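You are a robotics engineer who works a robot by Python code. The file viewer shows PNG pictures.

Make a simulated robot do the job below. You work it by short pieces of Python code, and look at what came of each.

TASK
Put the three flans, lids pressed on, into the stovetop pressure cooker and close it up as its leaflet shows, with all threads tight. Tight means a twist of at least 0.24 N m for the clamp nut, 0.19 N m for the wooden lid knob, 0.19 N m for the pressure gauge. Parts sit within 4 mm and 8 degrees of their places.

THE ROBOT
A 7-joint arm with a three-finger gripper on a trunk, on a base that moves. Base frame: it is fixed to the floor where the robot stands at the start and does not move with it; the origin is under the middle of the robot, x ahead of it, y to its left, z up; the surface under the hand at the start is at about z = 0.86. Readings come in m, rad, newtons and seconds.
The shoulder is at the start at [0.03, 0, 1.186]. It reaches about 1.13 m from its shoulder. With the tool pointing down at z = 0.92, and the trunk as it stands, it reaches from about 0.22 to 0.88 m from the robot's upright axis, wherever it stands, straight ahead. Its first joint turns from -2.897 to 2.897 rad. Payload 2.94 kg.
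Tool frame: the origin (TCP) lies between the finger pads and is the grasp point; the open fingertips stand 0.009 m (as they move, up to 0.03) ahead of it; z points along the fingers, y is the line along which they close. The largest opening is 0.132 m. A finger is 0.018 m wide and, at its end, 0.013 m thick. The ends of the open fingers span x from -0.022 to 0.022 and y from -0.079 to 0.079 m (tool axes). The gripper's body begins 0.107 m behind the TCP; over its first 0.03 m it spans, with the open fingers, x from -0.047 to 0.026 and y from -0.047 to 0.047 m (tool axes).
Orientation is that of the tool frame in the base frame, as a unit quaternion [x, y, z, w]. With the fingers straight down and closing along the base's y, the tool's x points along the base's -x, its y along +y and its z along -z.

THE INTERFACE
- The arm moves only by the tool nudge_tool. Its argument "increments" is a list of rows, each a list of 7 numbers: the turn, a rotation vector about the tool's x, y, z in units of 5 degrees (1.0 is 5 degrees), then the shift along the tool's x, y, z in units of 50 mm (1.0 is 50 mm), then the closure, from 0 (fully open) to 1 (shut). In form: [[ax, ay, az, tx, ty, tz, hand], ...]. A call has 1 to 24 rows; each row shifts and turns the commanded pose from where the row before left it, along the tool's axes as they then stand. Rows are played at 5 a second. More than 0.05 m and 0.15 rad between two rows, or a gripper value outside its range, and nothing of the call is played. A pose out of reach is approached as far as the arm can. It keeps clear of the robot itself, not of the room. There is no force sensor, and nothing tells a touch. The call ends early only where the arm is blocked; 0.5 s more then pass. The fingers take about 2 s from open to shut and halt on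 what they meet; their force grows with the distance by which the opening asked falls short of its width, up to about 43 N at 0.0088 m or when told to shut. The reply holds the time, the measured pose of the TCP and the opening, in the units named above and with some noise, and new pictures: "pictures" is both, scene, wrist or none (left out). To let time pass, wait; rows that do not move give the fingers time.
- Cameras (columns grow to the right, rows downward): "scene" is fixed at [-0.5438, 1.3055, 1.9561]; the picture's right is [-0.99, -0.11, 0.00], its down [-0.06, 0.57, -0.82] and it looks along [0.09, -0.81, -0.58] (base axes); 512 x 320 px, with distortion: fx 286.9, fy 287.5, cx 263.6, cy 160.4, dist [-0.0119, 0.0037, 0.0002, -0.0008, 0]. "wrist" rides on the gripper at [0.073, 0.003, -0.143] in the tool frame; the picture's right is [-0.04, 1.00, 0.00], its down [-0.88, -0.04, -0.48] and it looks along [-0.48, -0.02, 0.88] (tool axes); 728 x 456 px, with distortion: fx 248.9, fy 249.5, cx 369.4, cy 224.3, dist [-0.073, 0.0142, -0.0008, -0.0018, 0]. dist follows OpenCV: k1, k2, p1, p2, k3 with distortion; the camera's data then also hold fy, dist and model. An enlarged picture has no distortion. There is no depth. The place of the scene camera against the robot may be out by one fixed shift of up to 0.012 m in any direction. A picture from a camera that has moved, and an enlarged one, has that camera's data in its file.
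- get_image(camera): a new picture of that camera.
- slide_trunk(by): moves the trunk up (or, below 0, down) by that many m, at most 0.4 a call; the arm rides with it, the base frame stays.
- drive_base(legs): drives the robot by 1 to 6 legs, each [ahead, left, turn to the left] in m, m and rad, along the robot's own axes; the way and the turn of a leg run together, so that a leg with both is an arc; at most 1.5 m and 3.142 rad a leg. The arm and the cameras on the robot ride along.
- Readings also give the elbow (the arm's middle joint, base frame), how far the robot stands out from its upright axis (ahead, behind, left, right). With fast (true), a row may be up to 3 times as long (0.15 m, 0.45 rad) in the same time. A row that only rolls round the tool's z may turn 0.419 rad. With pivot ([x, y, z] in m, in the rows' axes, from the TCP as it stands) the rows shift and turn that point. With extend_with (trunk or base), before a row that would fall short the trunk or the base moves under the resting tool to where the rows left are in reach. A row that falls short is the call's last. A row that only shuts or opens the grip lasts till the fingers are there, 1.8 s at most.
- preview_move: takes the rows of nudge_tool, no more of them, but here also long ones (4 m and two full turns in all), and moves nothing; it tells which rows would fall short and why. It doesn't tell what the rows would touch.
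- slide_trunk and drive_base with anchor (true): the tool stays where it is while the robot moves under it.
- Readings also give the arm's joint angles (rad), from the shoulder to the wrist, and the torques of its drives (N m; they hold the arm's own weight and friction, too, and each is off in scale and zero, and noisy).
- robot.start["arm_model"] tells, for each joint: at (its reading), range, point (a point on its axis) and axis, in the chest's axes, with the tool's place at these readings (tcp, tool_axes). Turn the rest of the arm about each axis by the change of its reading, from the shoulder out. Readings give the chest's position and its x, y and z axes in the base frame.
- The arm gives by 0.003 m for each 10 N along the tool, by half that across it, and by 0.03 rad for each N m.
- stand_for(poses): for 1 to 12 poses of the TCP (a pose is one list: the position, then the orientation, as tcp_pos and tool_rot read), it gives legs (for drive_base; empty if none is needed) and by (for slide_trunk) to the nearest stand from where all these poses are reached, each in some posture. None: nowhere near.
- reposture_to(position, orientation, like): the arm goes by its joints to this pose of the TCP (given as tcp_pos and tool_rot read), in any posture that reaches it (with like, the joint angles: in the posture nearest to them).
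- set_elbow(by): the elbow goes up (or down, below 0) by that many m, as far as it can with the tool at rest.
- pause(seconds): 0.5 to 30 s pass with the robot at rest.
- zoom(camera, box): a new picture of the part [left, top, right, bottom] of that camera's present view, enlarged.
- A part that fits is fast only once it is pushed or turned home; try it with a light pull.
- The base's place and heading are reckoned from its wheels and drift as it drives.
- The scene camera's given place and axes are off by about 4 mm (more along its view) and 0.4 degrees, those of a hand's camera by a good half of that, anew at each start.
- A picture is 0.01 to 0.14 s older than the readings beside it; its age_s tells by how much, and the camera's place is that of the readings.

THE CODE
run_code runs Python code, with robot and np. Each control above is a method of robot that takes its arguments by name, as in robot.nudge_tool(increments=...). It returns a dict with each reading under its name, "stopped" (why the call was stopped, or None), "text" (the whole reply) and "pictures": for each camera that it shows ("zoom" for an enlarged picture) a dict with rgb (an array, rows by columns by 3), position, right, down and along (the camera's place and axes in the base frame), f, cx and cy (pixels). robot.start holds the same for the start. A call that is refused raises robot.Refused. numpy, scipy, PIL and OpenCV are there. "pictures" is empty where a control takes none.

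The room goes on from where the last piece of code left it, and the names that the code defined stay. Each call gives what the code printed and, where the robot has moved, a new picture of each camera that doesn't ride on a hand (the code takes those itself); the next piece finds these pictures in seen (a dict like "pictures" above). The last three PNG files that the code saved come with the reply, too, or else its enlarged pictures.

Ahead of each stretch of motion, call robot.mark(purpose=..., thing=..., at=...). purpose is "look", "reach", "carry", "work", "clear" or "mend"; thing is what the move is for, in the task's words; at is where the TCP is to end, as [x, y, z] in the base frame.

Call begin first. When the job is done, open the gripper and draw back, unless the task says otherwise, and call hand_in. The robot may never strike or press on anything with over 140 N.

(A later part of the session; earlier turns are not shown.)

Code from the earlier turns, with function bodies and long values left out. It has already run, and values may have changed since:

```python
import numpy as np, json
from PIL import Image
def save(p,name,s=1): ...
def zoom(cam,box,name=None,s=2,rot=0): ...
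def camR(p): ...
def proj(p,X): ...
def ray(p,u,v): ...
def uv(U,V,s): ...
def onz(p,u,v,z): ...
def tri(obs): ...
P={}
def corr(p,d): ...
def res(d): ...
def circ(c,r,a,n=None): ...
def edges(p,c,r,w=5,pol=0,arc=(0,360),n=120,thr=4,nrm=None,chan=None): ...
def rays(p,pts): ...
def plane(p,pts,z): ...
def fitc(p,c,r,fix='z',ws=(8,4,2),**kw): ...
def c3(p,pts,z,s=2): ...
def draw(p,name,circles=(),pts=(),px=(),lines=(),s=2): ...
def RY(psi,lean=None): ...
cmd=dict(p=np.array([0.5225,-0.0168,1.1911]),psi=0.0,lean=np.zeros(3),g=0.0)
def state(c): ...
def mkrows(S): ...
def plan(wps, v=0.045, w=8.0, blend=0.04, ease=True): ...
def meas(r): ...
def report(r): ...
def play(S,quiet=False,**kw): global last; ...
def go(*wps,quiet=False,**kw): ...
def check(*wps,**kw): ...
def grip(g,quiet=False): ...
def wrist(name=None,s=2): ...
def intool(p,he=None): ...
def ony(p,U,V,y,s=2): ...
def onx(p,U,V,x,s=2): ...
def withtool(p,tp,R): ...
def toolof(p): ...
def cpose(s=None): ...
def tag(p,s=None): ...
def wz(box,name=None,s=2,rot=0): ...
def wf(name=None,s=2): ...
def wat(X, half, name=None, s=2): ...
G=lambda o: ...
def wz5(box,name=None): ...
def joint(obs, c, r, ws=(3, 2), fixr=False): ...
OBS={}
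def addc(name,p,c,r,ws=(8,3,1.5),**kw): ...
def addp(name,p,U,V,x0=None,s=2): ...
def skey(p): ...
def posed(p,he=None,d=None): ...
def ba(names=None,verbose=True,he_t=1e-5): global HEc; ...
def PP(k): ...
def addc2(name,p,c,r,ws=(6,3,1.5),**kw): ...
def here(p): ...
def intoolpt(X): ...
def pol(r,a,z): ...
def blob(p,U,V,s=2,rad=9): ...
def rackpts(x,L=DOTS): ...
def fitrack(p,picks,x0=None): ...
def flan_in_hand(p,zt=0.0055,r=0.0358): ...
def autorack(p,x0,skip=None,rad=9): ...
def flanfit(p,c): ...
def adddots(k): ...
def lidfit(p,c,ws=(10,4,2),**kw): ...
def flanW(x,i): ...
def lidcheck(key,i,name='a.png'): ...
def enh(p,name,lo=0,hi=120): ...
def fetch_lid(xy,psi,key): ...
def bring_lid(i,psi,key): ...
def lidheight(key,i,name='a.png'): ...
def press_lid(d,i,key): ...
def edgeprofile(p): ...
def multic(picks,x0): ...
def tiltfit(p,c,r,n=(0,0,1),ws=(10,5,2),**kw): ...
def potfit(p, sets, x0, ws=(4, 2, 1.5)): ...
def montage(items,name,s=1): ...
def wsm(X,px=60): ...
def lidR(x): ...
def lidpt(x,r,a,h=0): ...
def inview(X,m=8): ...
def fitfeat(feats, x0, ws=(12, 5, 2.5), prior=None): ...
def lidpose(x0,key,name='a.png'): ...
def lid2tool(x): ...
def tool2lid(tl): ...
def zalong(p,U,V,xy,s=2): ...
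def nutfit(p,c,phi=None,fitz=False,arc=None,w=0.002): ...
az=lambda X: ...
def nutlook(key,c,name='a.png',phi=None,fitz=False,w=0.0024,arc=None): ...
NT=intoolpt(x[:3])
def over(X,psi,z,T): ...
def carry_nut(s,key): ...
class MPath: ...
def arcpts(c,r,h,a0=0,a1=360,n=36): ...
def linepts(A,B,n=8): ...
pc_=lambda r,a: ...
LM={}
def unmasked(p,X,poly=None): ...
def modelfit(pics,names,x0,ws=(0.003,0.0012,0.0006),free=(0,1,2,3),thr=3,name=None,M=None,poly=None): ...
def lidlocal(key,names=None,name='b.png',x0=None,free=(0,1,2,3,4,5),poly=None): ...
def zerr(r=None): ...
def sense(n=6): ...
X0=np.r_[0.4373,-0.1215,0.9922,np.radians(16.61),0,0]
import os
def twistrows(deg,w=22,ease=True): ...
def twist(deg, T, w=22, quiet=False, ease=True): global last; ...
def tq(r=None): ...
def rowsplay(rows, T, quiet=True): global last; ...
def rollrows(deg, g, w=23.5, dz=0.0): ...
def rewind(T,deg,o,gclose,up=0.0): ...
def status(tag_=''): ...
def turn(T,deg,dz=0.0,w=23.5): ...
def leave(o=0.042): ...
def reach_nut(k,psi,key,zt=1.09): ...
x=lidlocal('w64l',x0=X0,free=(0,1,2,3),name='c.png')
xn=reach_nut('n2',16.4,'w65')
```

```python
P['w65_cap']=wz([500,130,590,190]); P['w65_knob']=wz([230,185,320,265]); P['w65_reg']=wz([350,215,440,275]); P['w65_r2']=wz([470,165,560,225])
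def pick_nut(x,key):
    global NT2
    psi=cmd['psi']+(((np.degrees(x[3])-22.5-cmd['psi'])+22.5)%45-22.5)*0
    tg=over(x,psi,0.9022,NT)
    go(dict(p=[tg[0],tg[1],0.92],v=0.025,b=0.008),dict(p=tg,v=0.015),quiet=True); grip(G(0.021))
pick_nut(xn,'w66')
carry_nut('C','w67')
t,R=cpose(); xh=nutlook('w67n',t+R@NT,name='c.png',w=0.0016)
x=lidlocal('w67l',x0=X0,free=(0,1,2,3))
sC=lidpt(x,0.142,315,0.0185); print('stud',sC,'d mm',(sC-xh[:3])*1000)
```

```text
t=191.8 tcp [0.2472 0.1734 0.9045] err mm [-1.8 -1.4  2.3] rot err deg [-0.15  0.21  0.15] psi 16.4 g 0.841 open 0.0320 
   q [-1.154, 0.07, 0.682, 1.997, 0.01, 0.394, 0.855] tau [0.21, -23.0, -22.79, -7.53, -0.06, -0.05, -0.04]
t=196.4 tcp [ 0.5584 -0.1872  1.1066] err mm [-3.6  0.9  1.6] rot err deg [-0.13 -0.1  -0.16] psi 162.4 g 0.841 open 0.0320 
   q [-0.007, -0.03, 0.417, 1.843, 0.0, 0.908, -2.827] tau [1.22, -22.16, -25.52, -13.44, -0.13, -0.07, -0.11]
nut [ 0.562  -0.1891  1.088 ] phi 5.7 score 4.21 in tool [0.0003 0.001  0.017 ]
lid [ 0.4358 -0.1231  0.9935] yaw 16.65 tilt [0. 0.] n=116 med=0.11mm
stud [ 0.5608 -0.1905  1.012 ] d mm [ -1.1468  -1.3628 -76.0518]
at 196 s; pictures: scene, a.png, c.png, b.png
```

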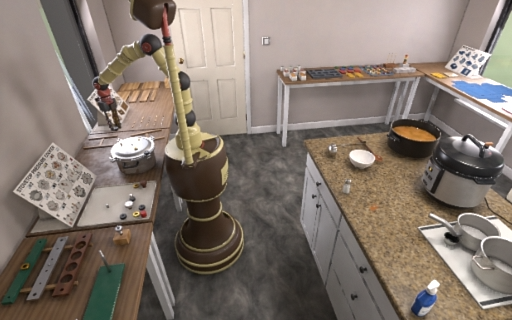

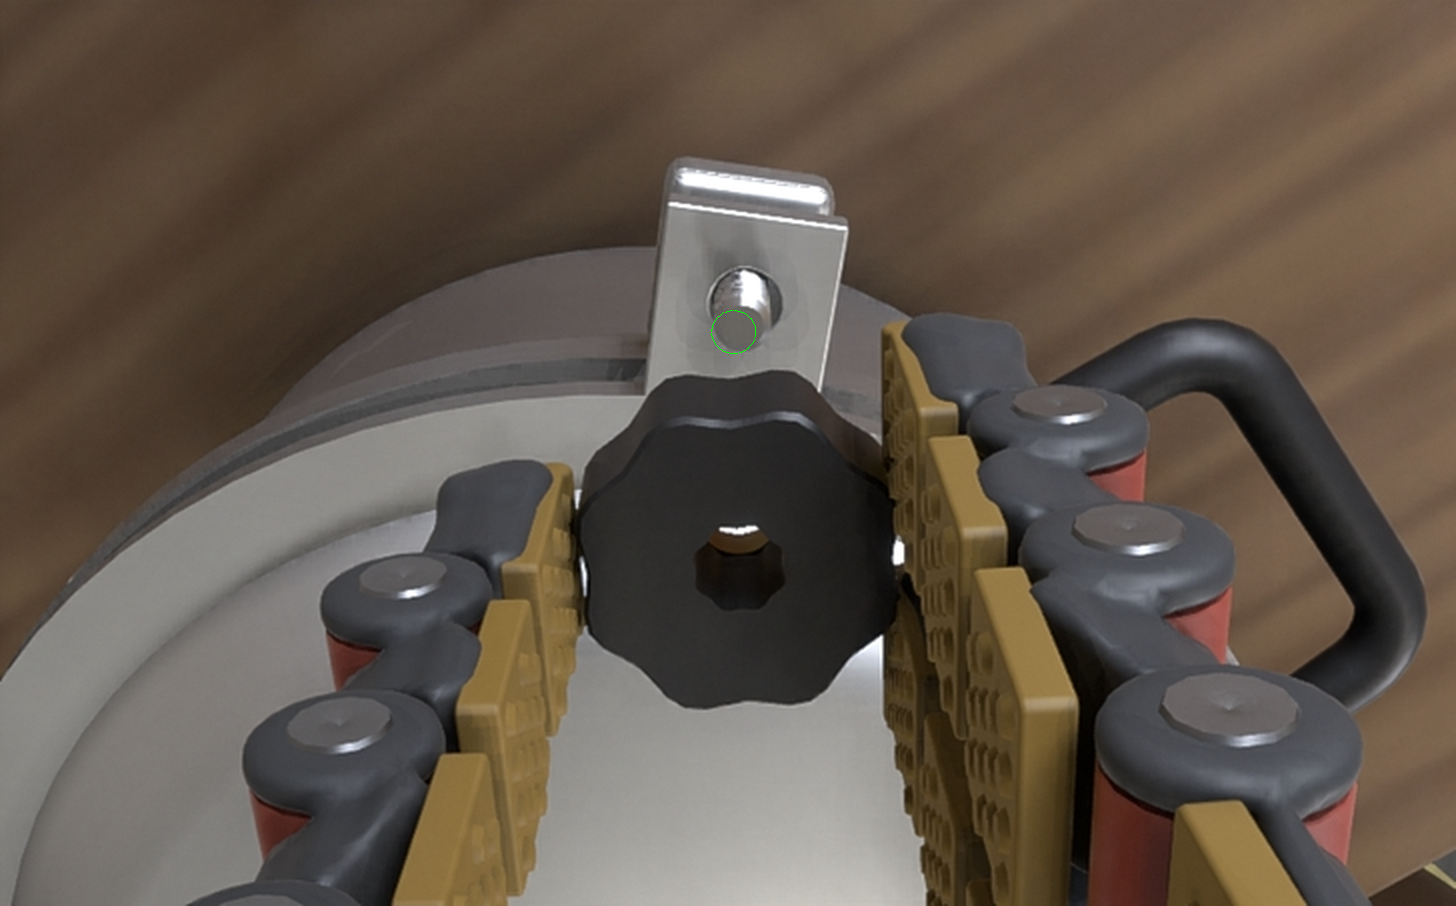

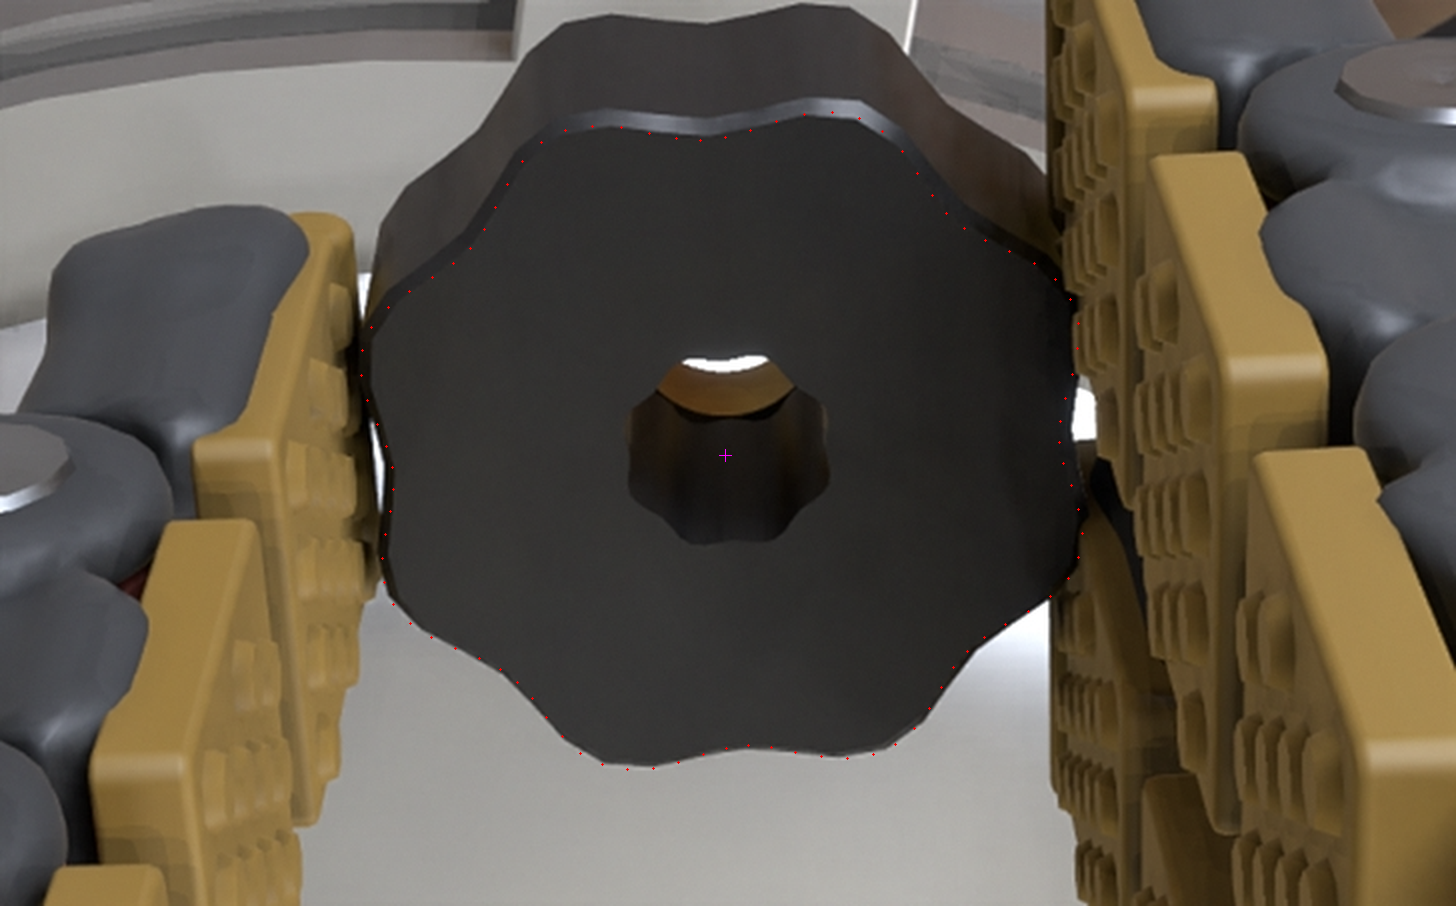

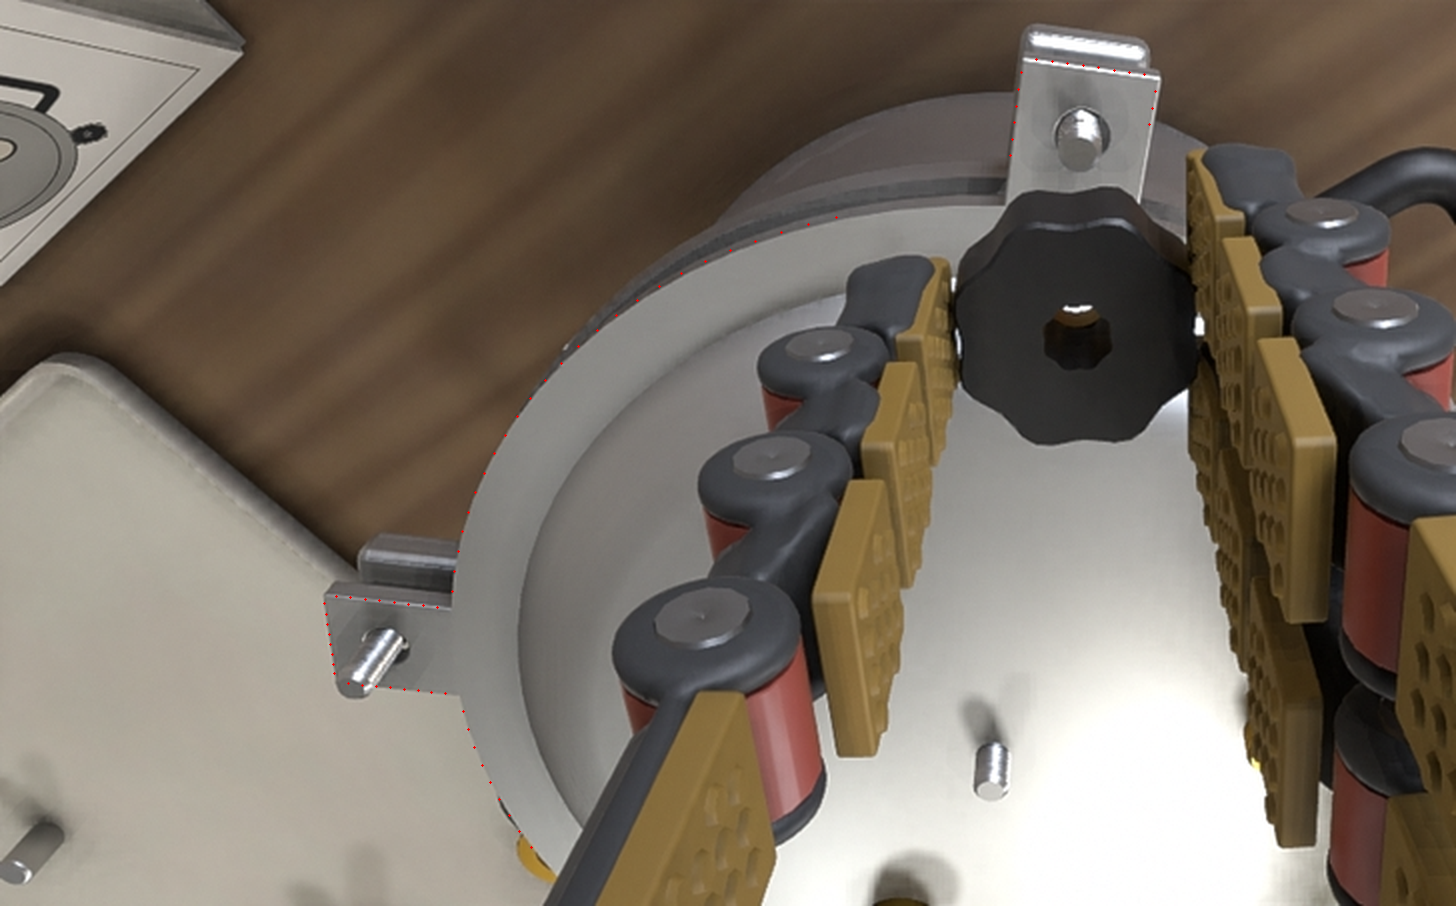

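```python
p=here(P['w67']); s1=onz(p,uv(740,331,2),1.0115) if False else None
XC=x.copy()
tg=cmd['p']+np.array([-0.0008,-0.0012,0]); 
go(dict(p=[tg[0],tg[1],1.0515],v=0.025))
def studcheck(ang,key,x0,names=None):
    x=lidlocal(key,x0=x0,free=(0,1,2,3),names=names); s=lidpt(x,0.142,ang,0.0185); t,R=cpose(); nb=t+R@np.r_[NT[:2],0.0365]
    d=s-nb; print('stud',s,'d mm',(d*1000).round(1)); return x,d
x,d=studcheck(315,'w68l',XC)
```

```text
t=197.7 tcp [ 0.5598 -0.1908  1.0535] err mm [-1.4 -1.5  2. ] rot err deg [-0.11  0.02 -0.05] psi 162.4 g 0.841 open 0.0320 
   q [-0.002, 0.012, 0.473, 1.859, 0.002, 0.794, -2.834] tau [0.09, -23.73, -25.38, -12.02, -0.2, 0.02, 0.01]
lid [ 0.4354 -0.1218  0.992 ] yaw 16.51 tilt [0. 0.] n=85 med=0.12mm
stud [ 0.5602 -0.1896  1.0105] d mm [-0.9  0.9 -4.5]
at 198 s; pictures: scene, b.png
```

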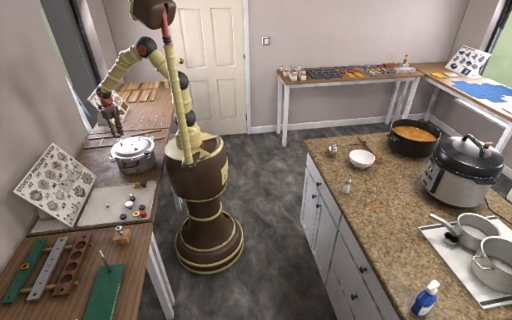

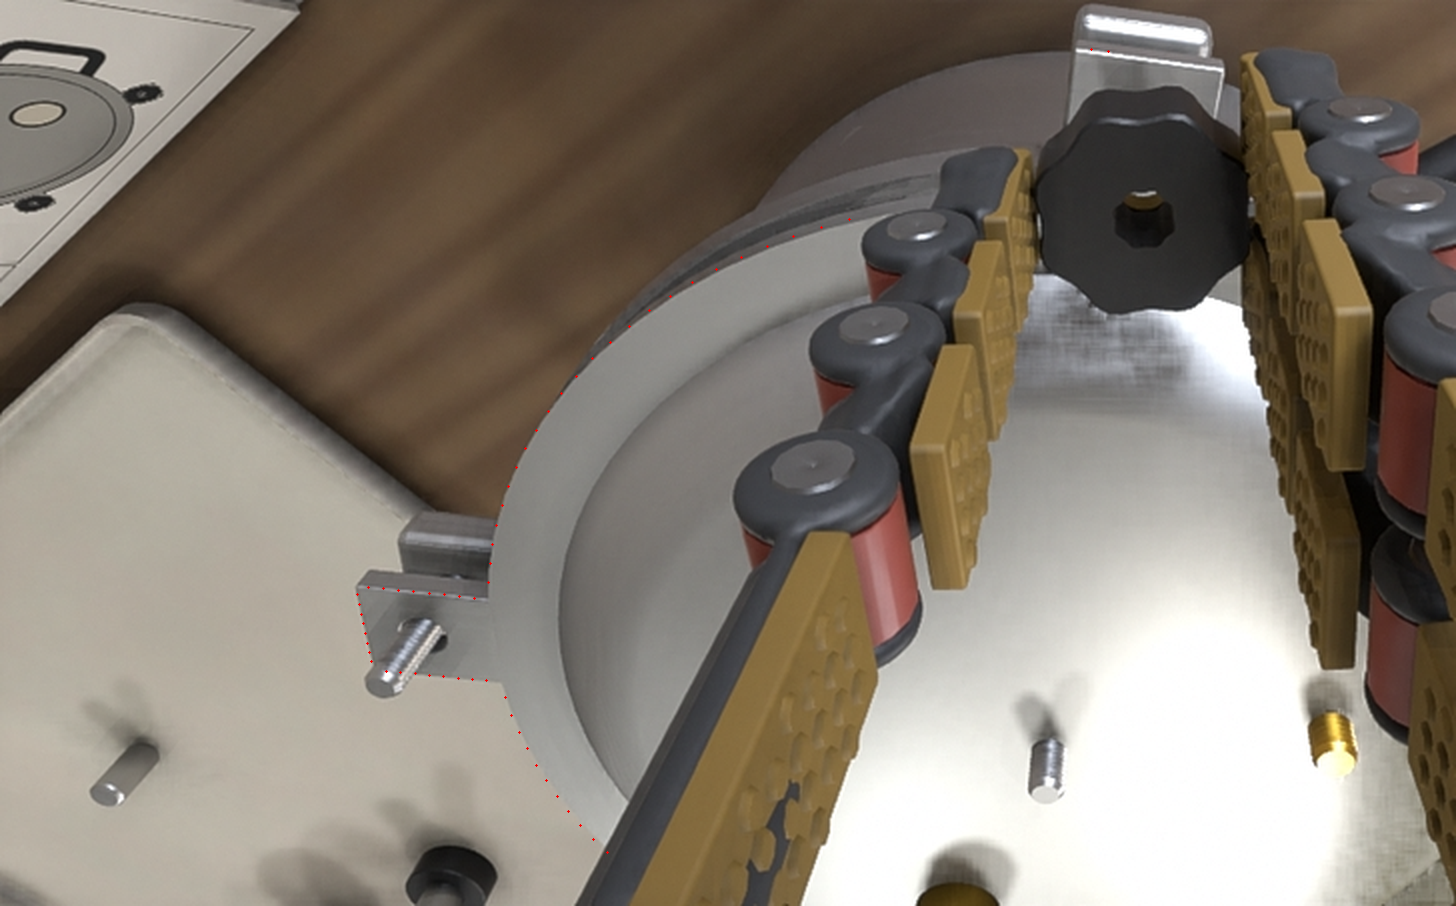

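```python
s1=onz(here(P['w67']),*uv(740,331,2),1.012); off=s1-sC; print('stud vs model mm',off*1000)
dd=(d+off)[:2]*0.6; print(dd*1000)
tg=cmd['p']+np.r_[dd,0]
go(dict(p=[tg[0],tg[1],1.048],v=0.004,b=0.001),dict(z=1.0325,v=0.006))
x=lidlocal('w69l',x0=XC,free=(0,1,2,3)); P['w69']=wz([310,130,430,255],'a.png')
```

```text
stud vs model mm [1.4351 0.2691 0.0379]
[0.3287 0.6868]
t=198.8 tcp [ 0.56   -0.1902  1.0361] err mm [-1.5 -1.6  3.6] rot err deg [-0.13 -0.1  -0.16] psi 162.4 g 0.841 open 0.0320 
   q [-0.003, 0.031, 0.492, 1.859, 0.0, 0.754, -2.831] tau [0.38, -20.39, -20.82, -8.94, 0.03, 0.23, -0.1]
lid [ 0.4342 -0.1211  0.9903] yaw 16.40 tilt [0. 0.] n=89 med=0.13mm
at 199 s; pictures: scene, b.png, a.png
```

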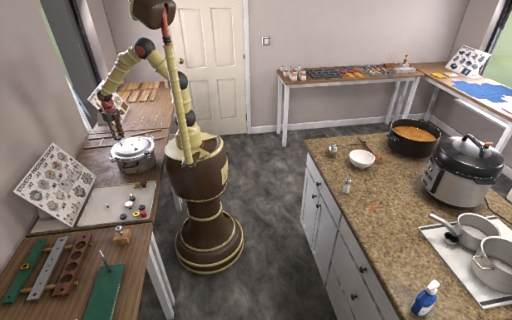

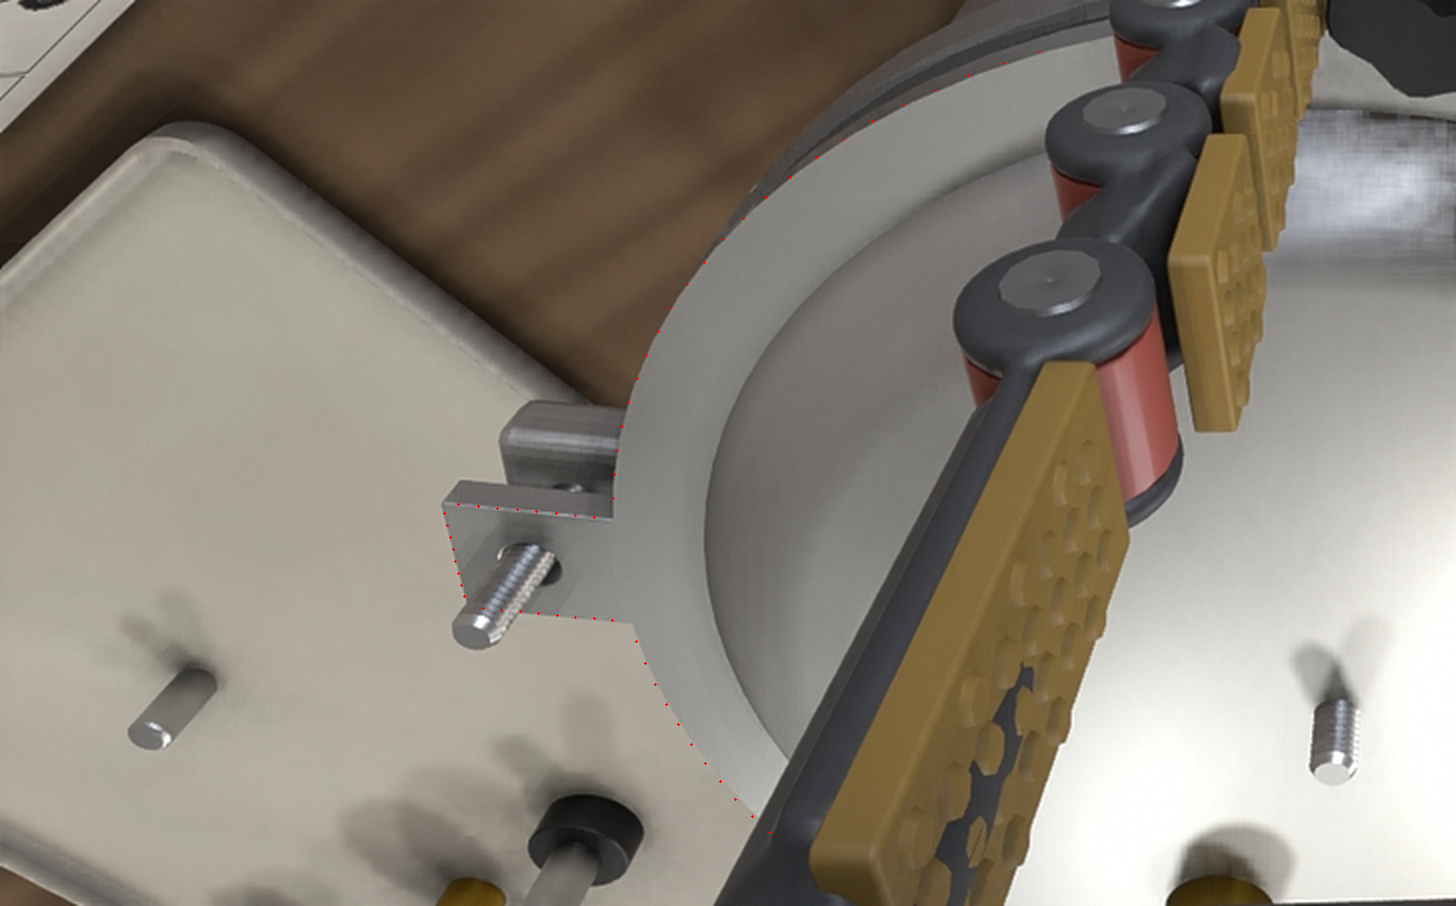

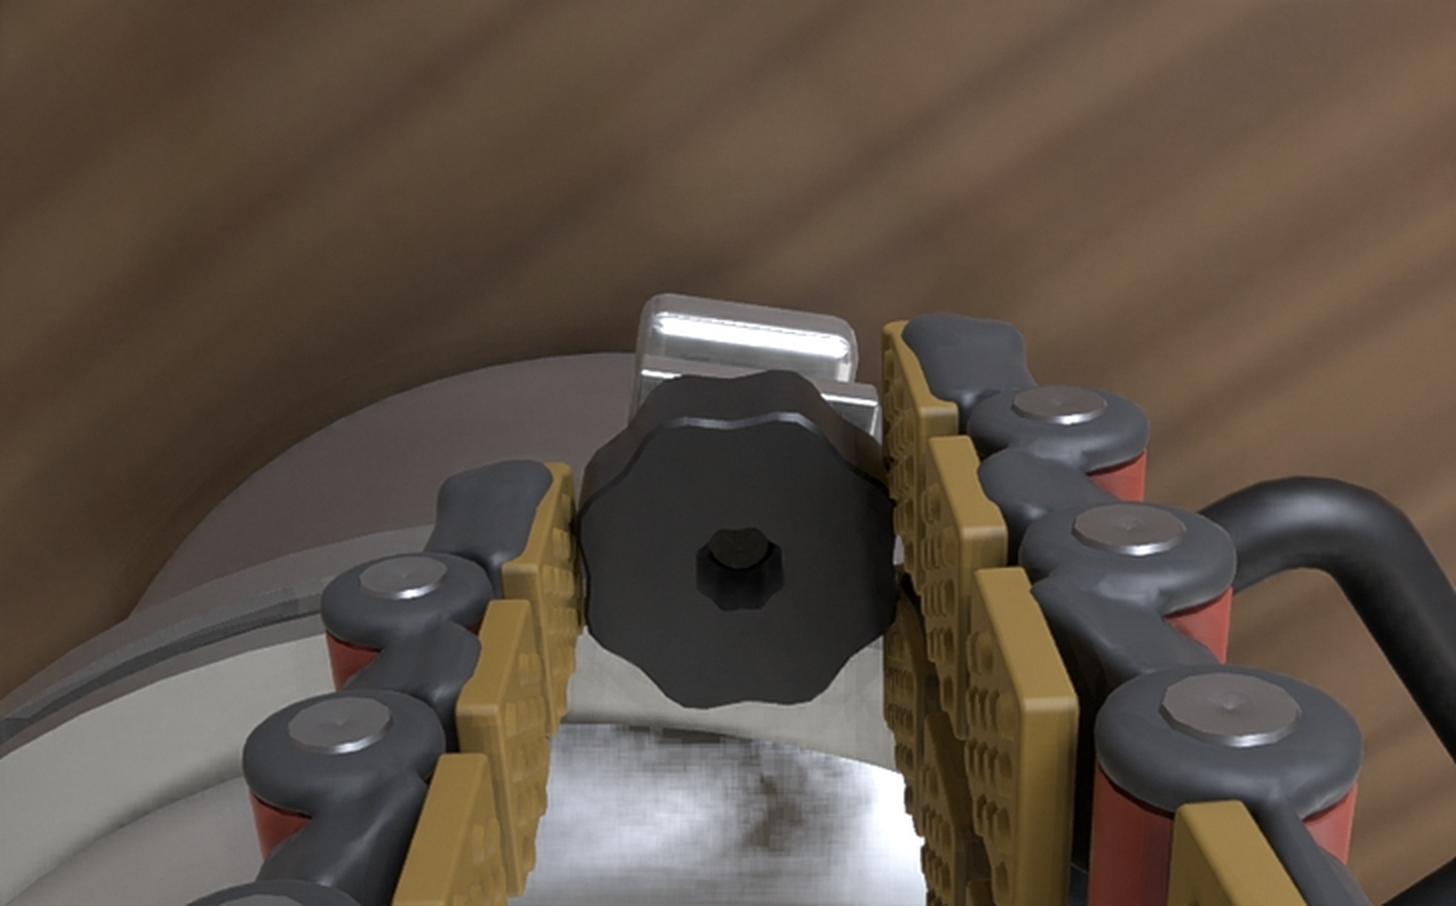

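```python
robot.mark(purpose='work',thing='clamp nut',at=[float(cmd['p'][0]),float(cmd['p'][1]),1.0315])
def strokes(n,T,first_dz=0.0,deg=323,o=0.042,gc=G(0.021),first_rewind=False):
    for i in range(n):
        if i or first_rewind: rewind(T,deg,o,gc)
        t7,e=turn(T,deg,dz=first_dz if i==0 else 0)
        if abs(t7+0.05)>0.25 or e>0.7: print('TORQUE'); return True
    return False
strokes(3,NT,first_dz=0.001)
P['w70']=wz([310,130,430,255],'a.png')
```

```text
turn 323 t=202.2 psi -160.6 tau7 -0.14 lag 0.37 zerr 3.4 z 1.0315 j7 2.80 open 0.0320
turn 323 t=210.9 psi -160.6 tau7 -0.04 lag 0.14 zerr 1.0 z 1.0315 j7 2.81 open 0.0320
turn 323 t=219.7 psi -160.6 tau7 -0.09 lag 0.26 zerr 0.7 z 1.0315 j7 2.81 open 0.0316
at 220 s; pictures: scene, a.png
```

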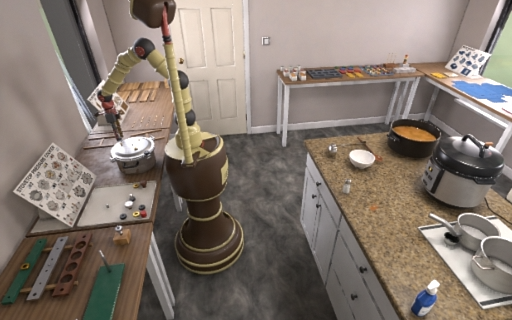

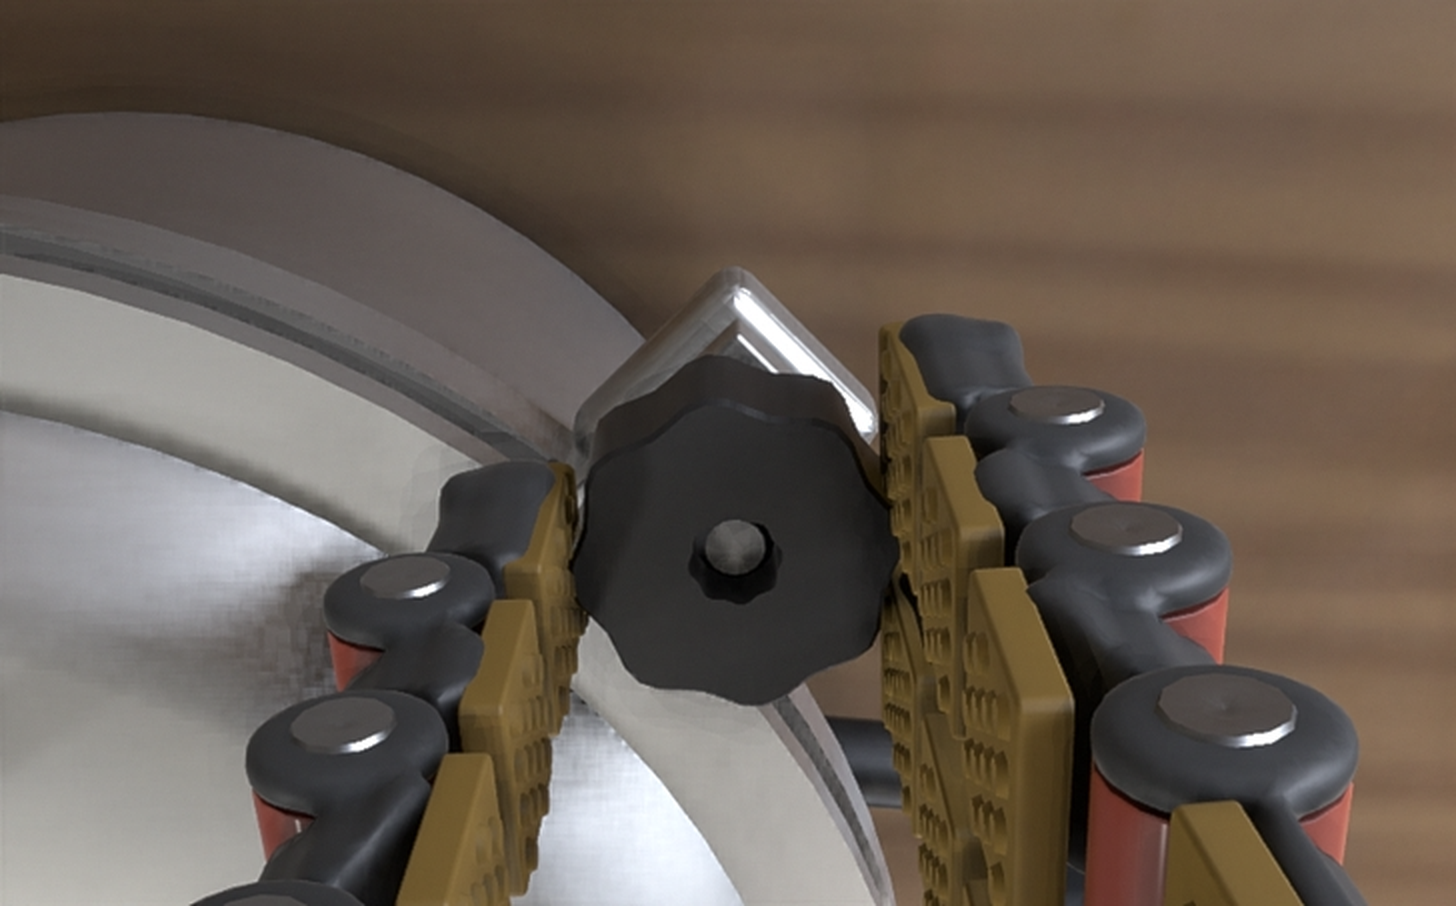

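```python
def finish(T,chunks,lim=0.42):
    for d in chunks:
        t7,e=turn(T,d)
        est=0.5*((t7+0.06)+np.radians(e-0.12)/0.03); print('   est %.2f Nm'%est)
        if est>lim: return True
    return False
if not strokes(1,NT,first_rewind=True):
    rewind(NT,323,0.042,G(0.021)); P['w71']=wz([310,130,430,255],'b.png')
    print(finish(NT,(240,30,16,16,16,7)))
P['w72']=wz([310,130,430,255],'a.png')
```

```text
turn 323 t=228.3 psi -160.6 tau7 0.08 lag 0.26 zerr 0.6 z 1.0315 j7 2.81 open 0.0312
turn 240 t=236.6 psi -77.6 tau7 0.19 lag 0.47 zerr 0.4 z 1.0315 j7 1.34 open 0.0316
   est 0.23 Nm
turn 30 t=237.6 psi -107.6 tau7 0.29 lag 0.56 zerr -0.1 z 1.0315 j7 1.87 open 0.0320
   est 0.30 Nm
turn 16 t=238.3 psi -123.6 tau7 0.22 lag 0.79 zerr 1.5 z 1.0315 j7 2.15 open 0.0316
   est 0.33 Nm
turn 16 t=239.1 psi -139.6 tau7 0.84 lag 1.61 zerr 3.3 z 1.0315 j7 2.42 open 0.0322
   est 0.88 Nm
True
at 239 s; pictures: scene, b.png, a.png
```

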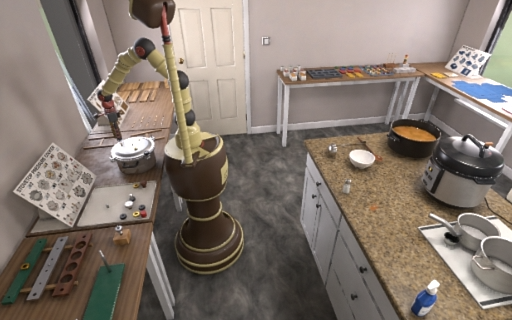

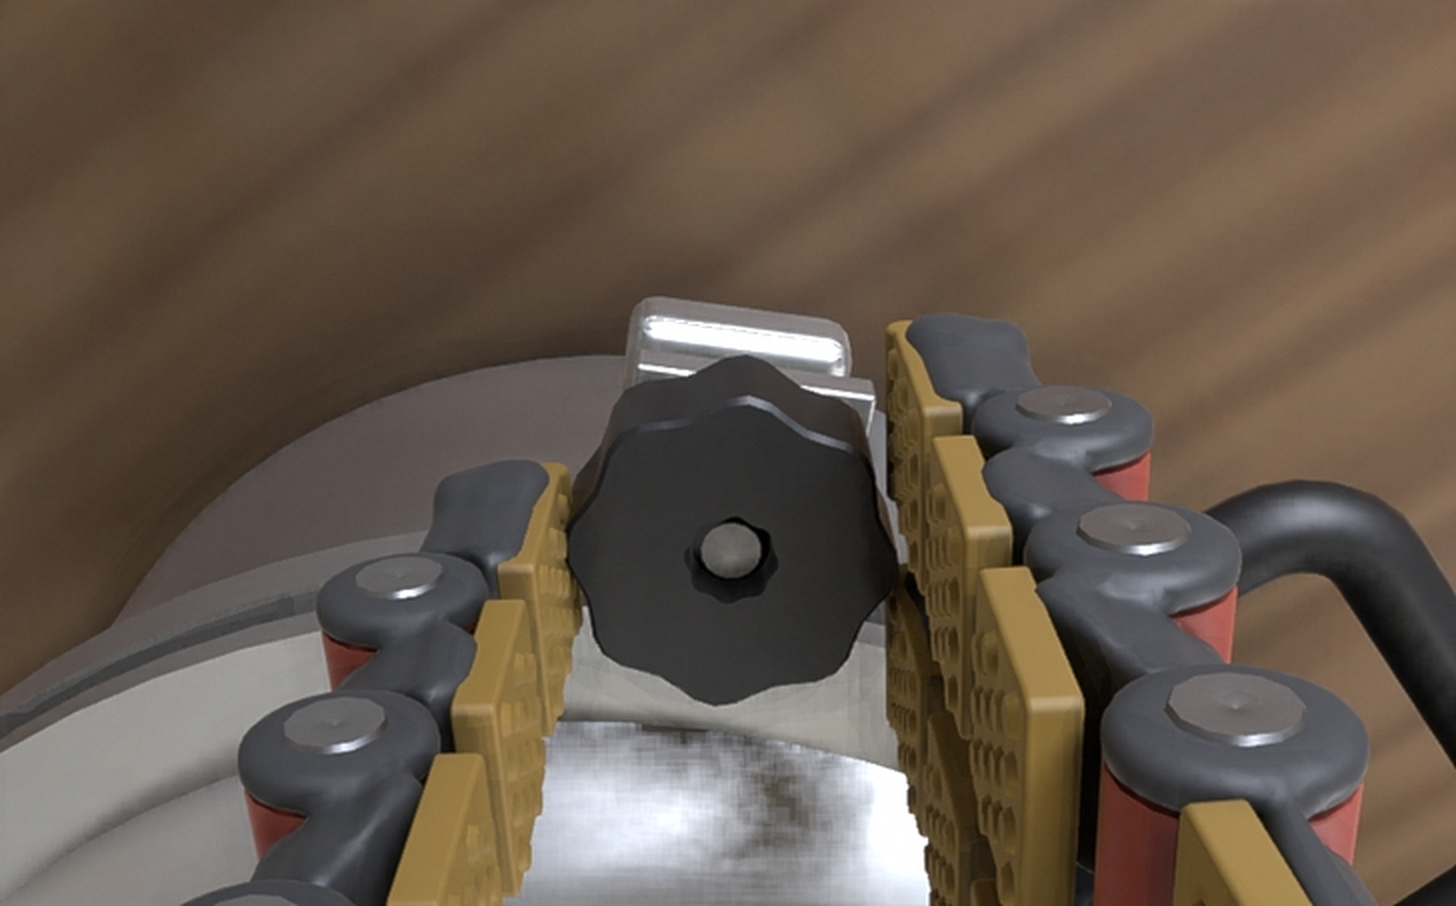

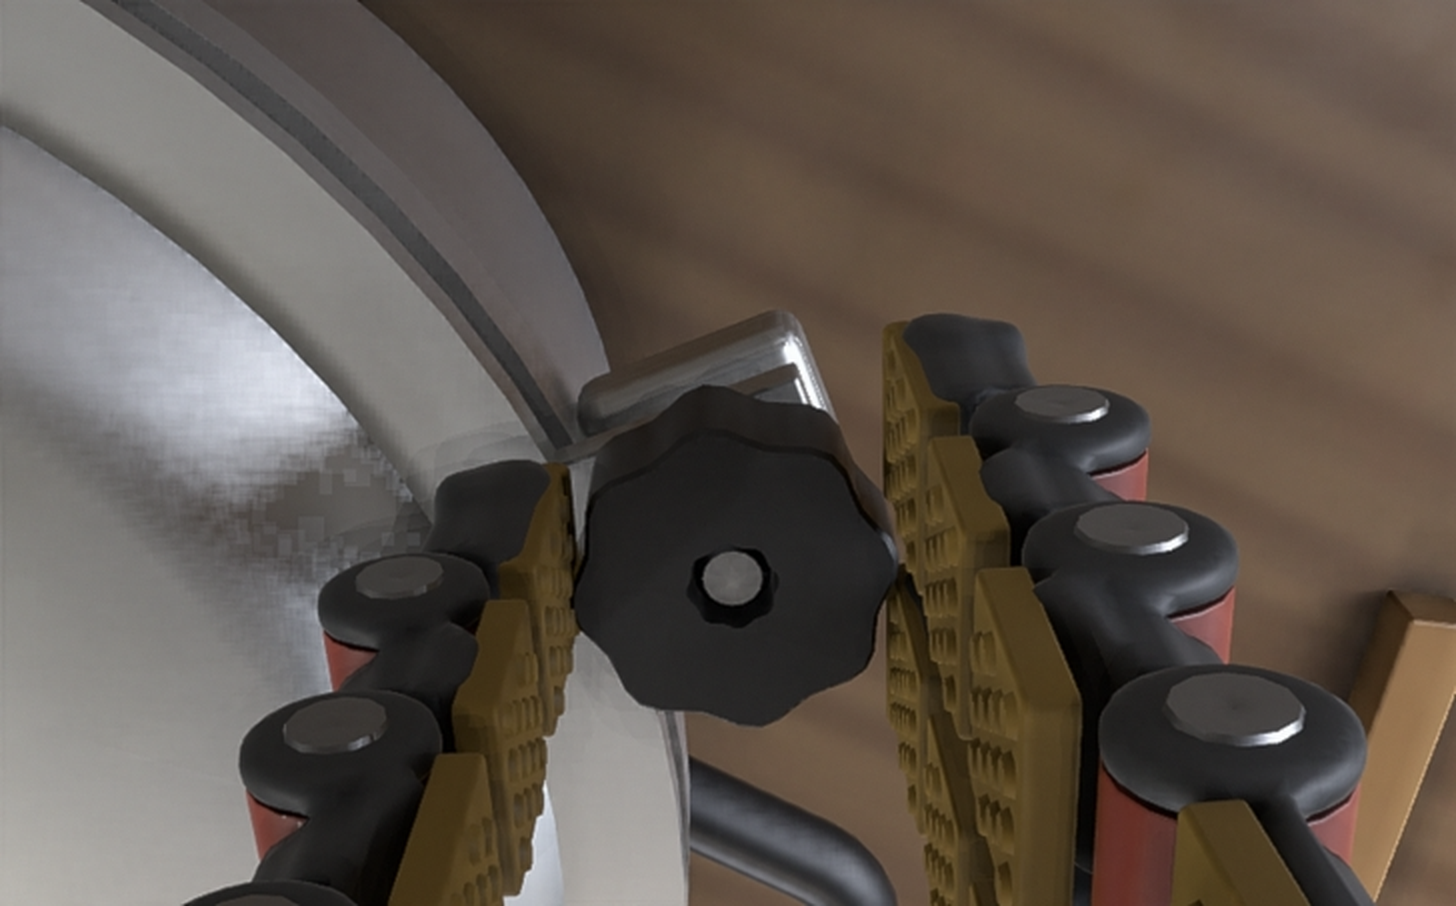

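```python
P['w72z']=wz([345,190,395,230],'c.png')
def crop(key,box,s):
    im=Image.fromarray(np.asarray(P[key]['rgb'])).crop(box); return im.resize((im.width*s,im.height*s),Image.BICUBIC)
ims=[crop(k,(330,245,410,325),5) for k in ('w59','w61','w63','w70','w71','w72')]
M=Image.new('RGB',(1200,800))
for i,im in enumerate(ims): M.paste(Image.fromarray(np.clip((np.asarray(im)/255.)**0.6*255,0,255).astype('uint8')),((i%3)*400,(i//3)*400))
M.save('a.png')
x=lidlocal('w72l',x0=XC,free=(0,1,2,3))
```

```text
lid [ 0.4358 -0.1192  0.9932] yaw 15.01 tilt [0. 0.] n=177 med=0.19mm
at 239 s; pictures: c.png, a.png, b.png
```

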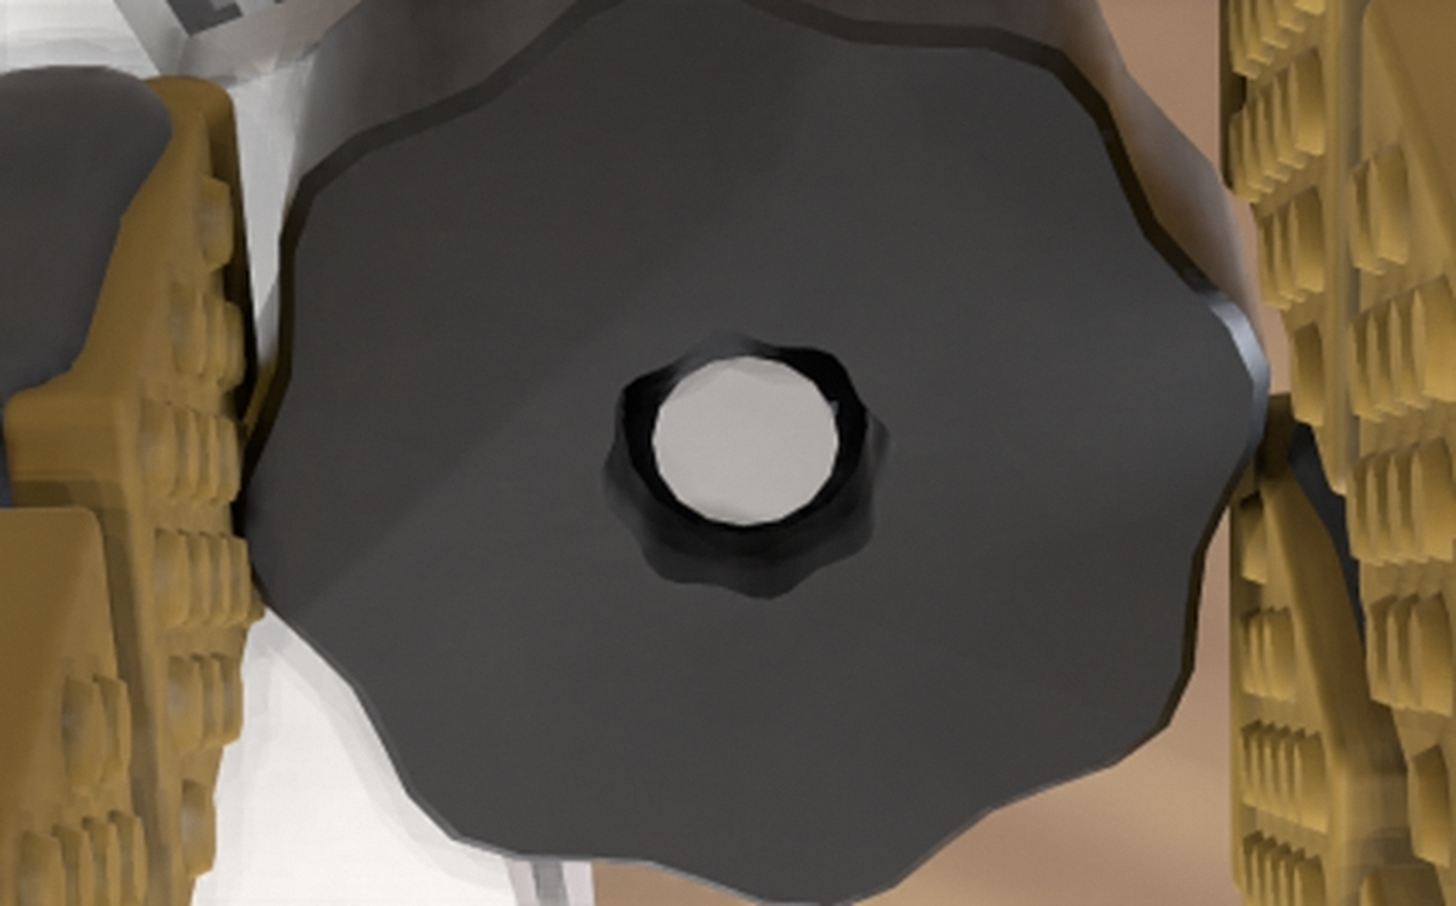

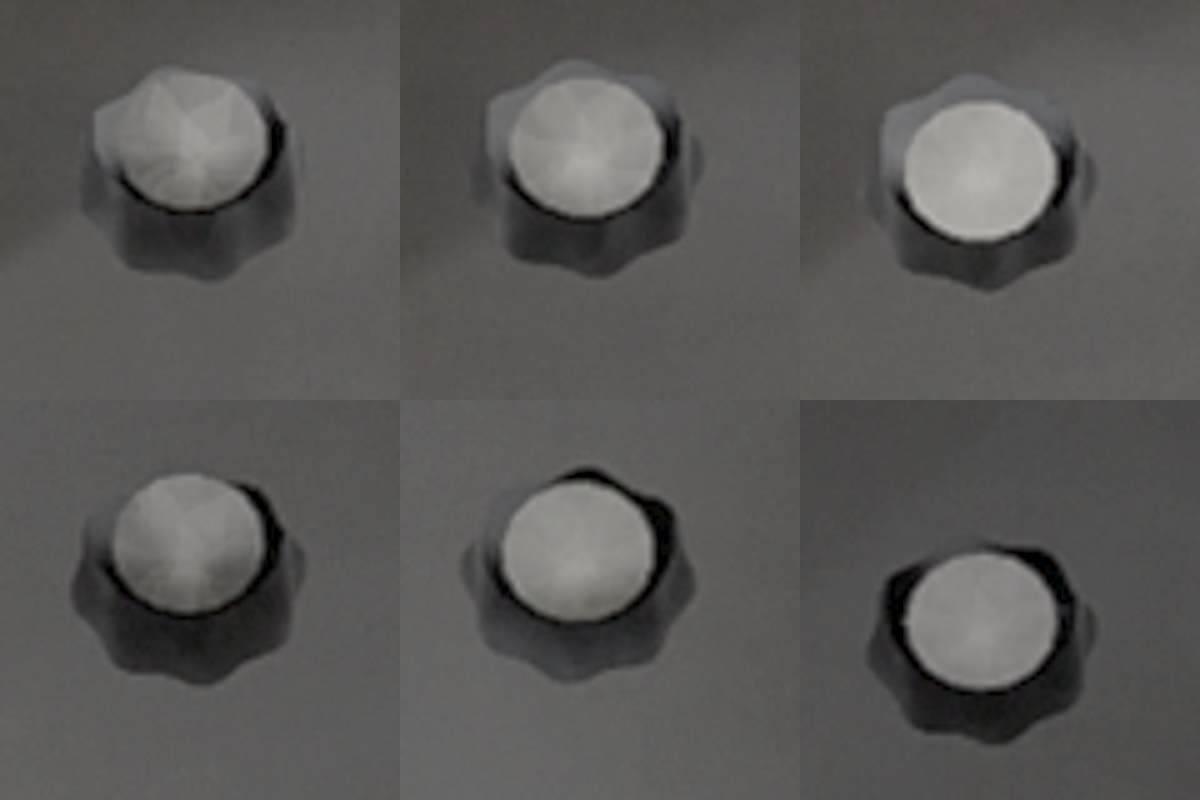

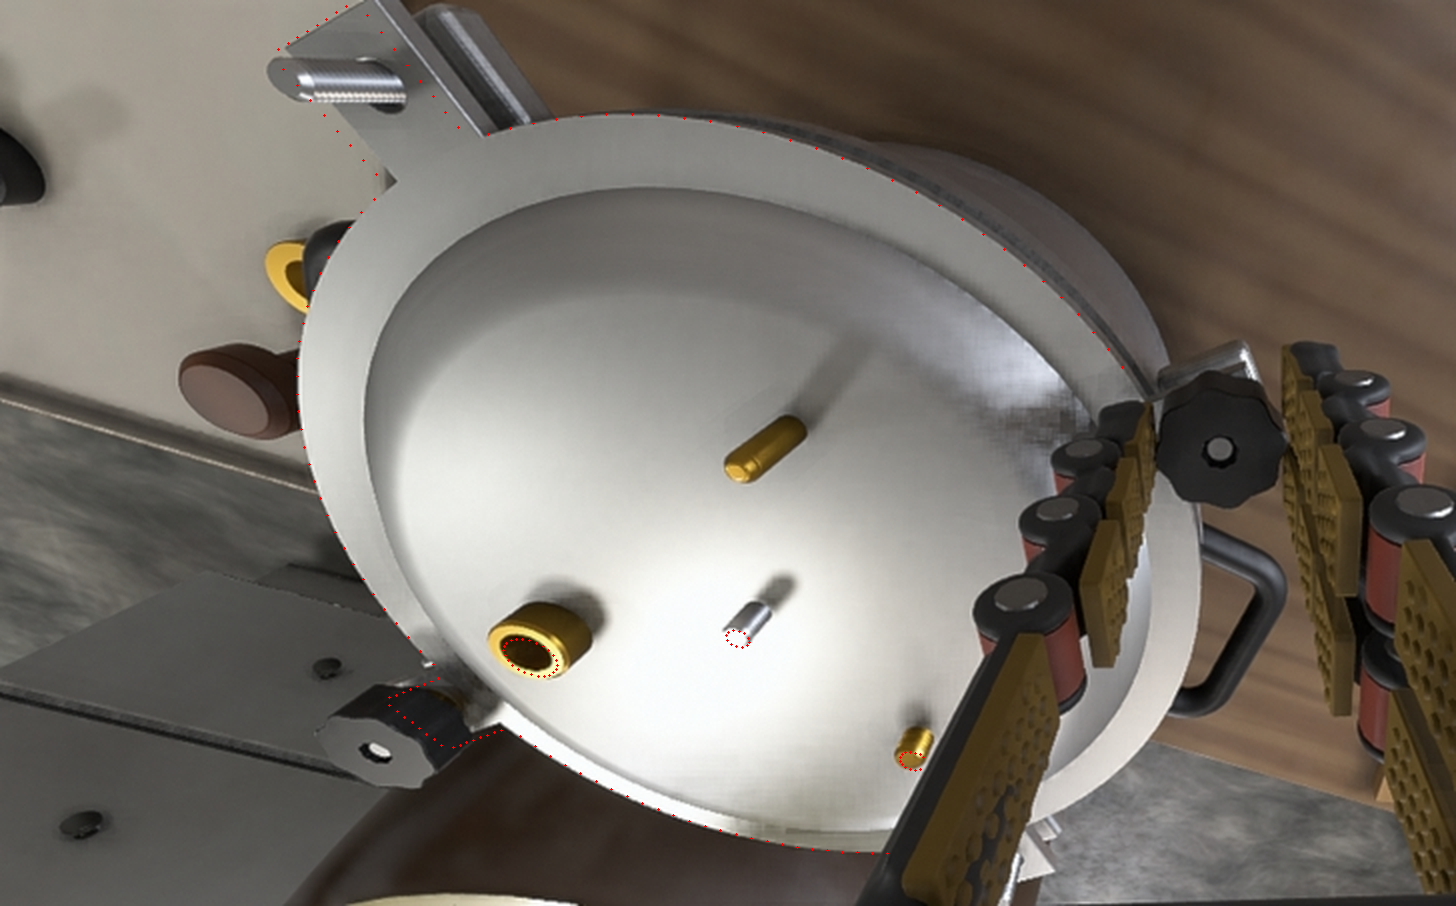

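```python
print(list(LM))
names=[n for n in LM if n not in('ear135','ear315')]
for yaw in (15,13.5,12):
    c=np.array([0.5617,-0.189]); x0=XC.copy(); dy=np.radians(yaw)-XC[3]; Rz=np.array([[np.cos(dy),-np.sin(dy)],[np.sin(dy),np.cos(dy)]]); x0[:2]=c+Rz@(XC[:2]-c); x0[3]=np.radians(yaw)
    for fr in ((0,1,2,3),(0,1,2,3,4,5)):
        x=modelfit([here(p) for p in P['w72l']],names,x0,name='b.png',free=fr); print(x[:3],np.degrees(x[3:]).round(2),modelfit.info)
```

```text
['fl45', 'ear45', 'fl135', 'ear135', 'fl225', 'ear225', 'fl315', 'ear315', 'sock', 'gst', 'cst']
[ 0.4359 -0.1191  0.9934] [13.37  0.    0.  ] n=238 med=0.14mm
[ 0.4355 -0.1186  0.9924] [13.68 -0.02  0.32] n=276 med=0.13mm
[ 0.4381 -0.1182  0.9945] [13.48  0.    0.  ] n=163 med=0.11mm
[ 0.438  -0.1181  0.9944] [13.58 -0.05  0.08] n=162 med=0.11mm
[ 0.4411 -0.1122  0.9927] [12.12  0.    0.  ] n=58 med=0.16mm
[ 0.4395 -0.1116  0.9911] [11.32  0.73 -0.35] n=72 med=0.24mm
at 239 s; pictures: b.png
```

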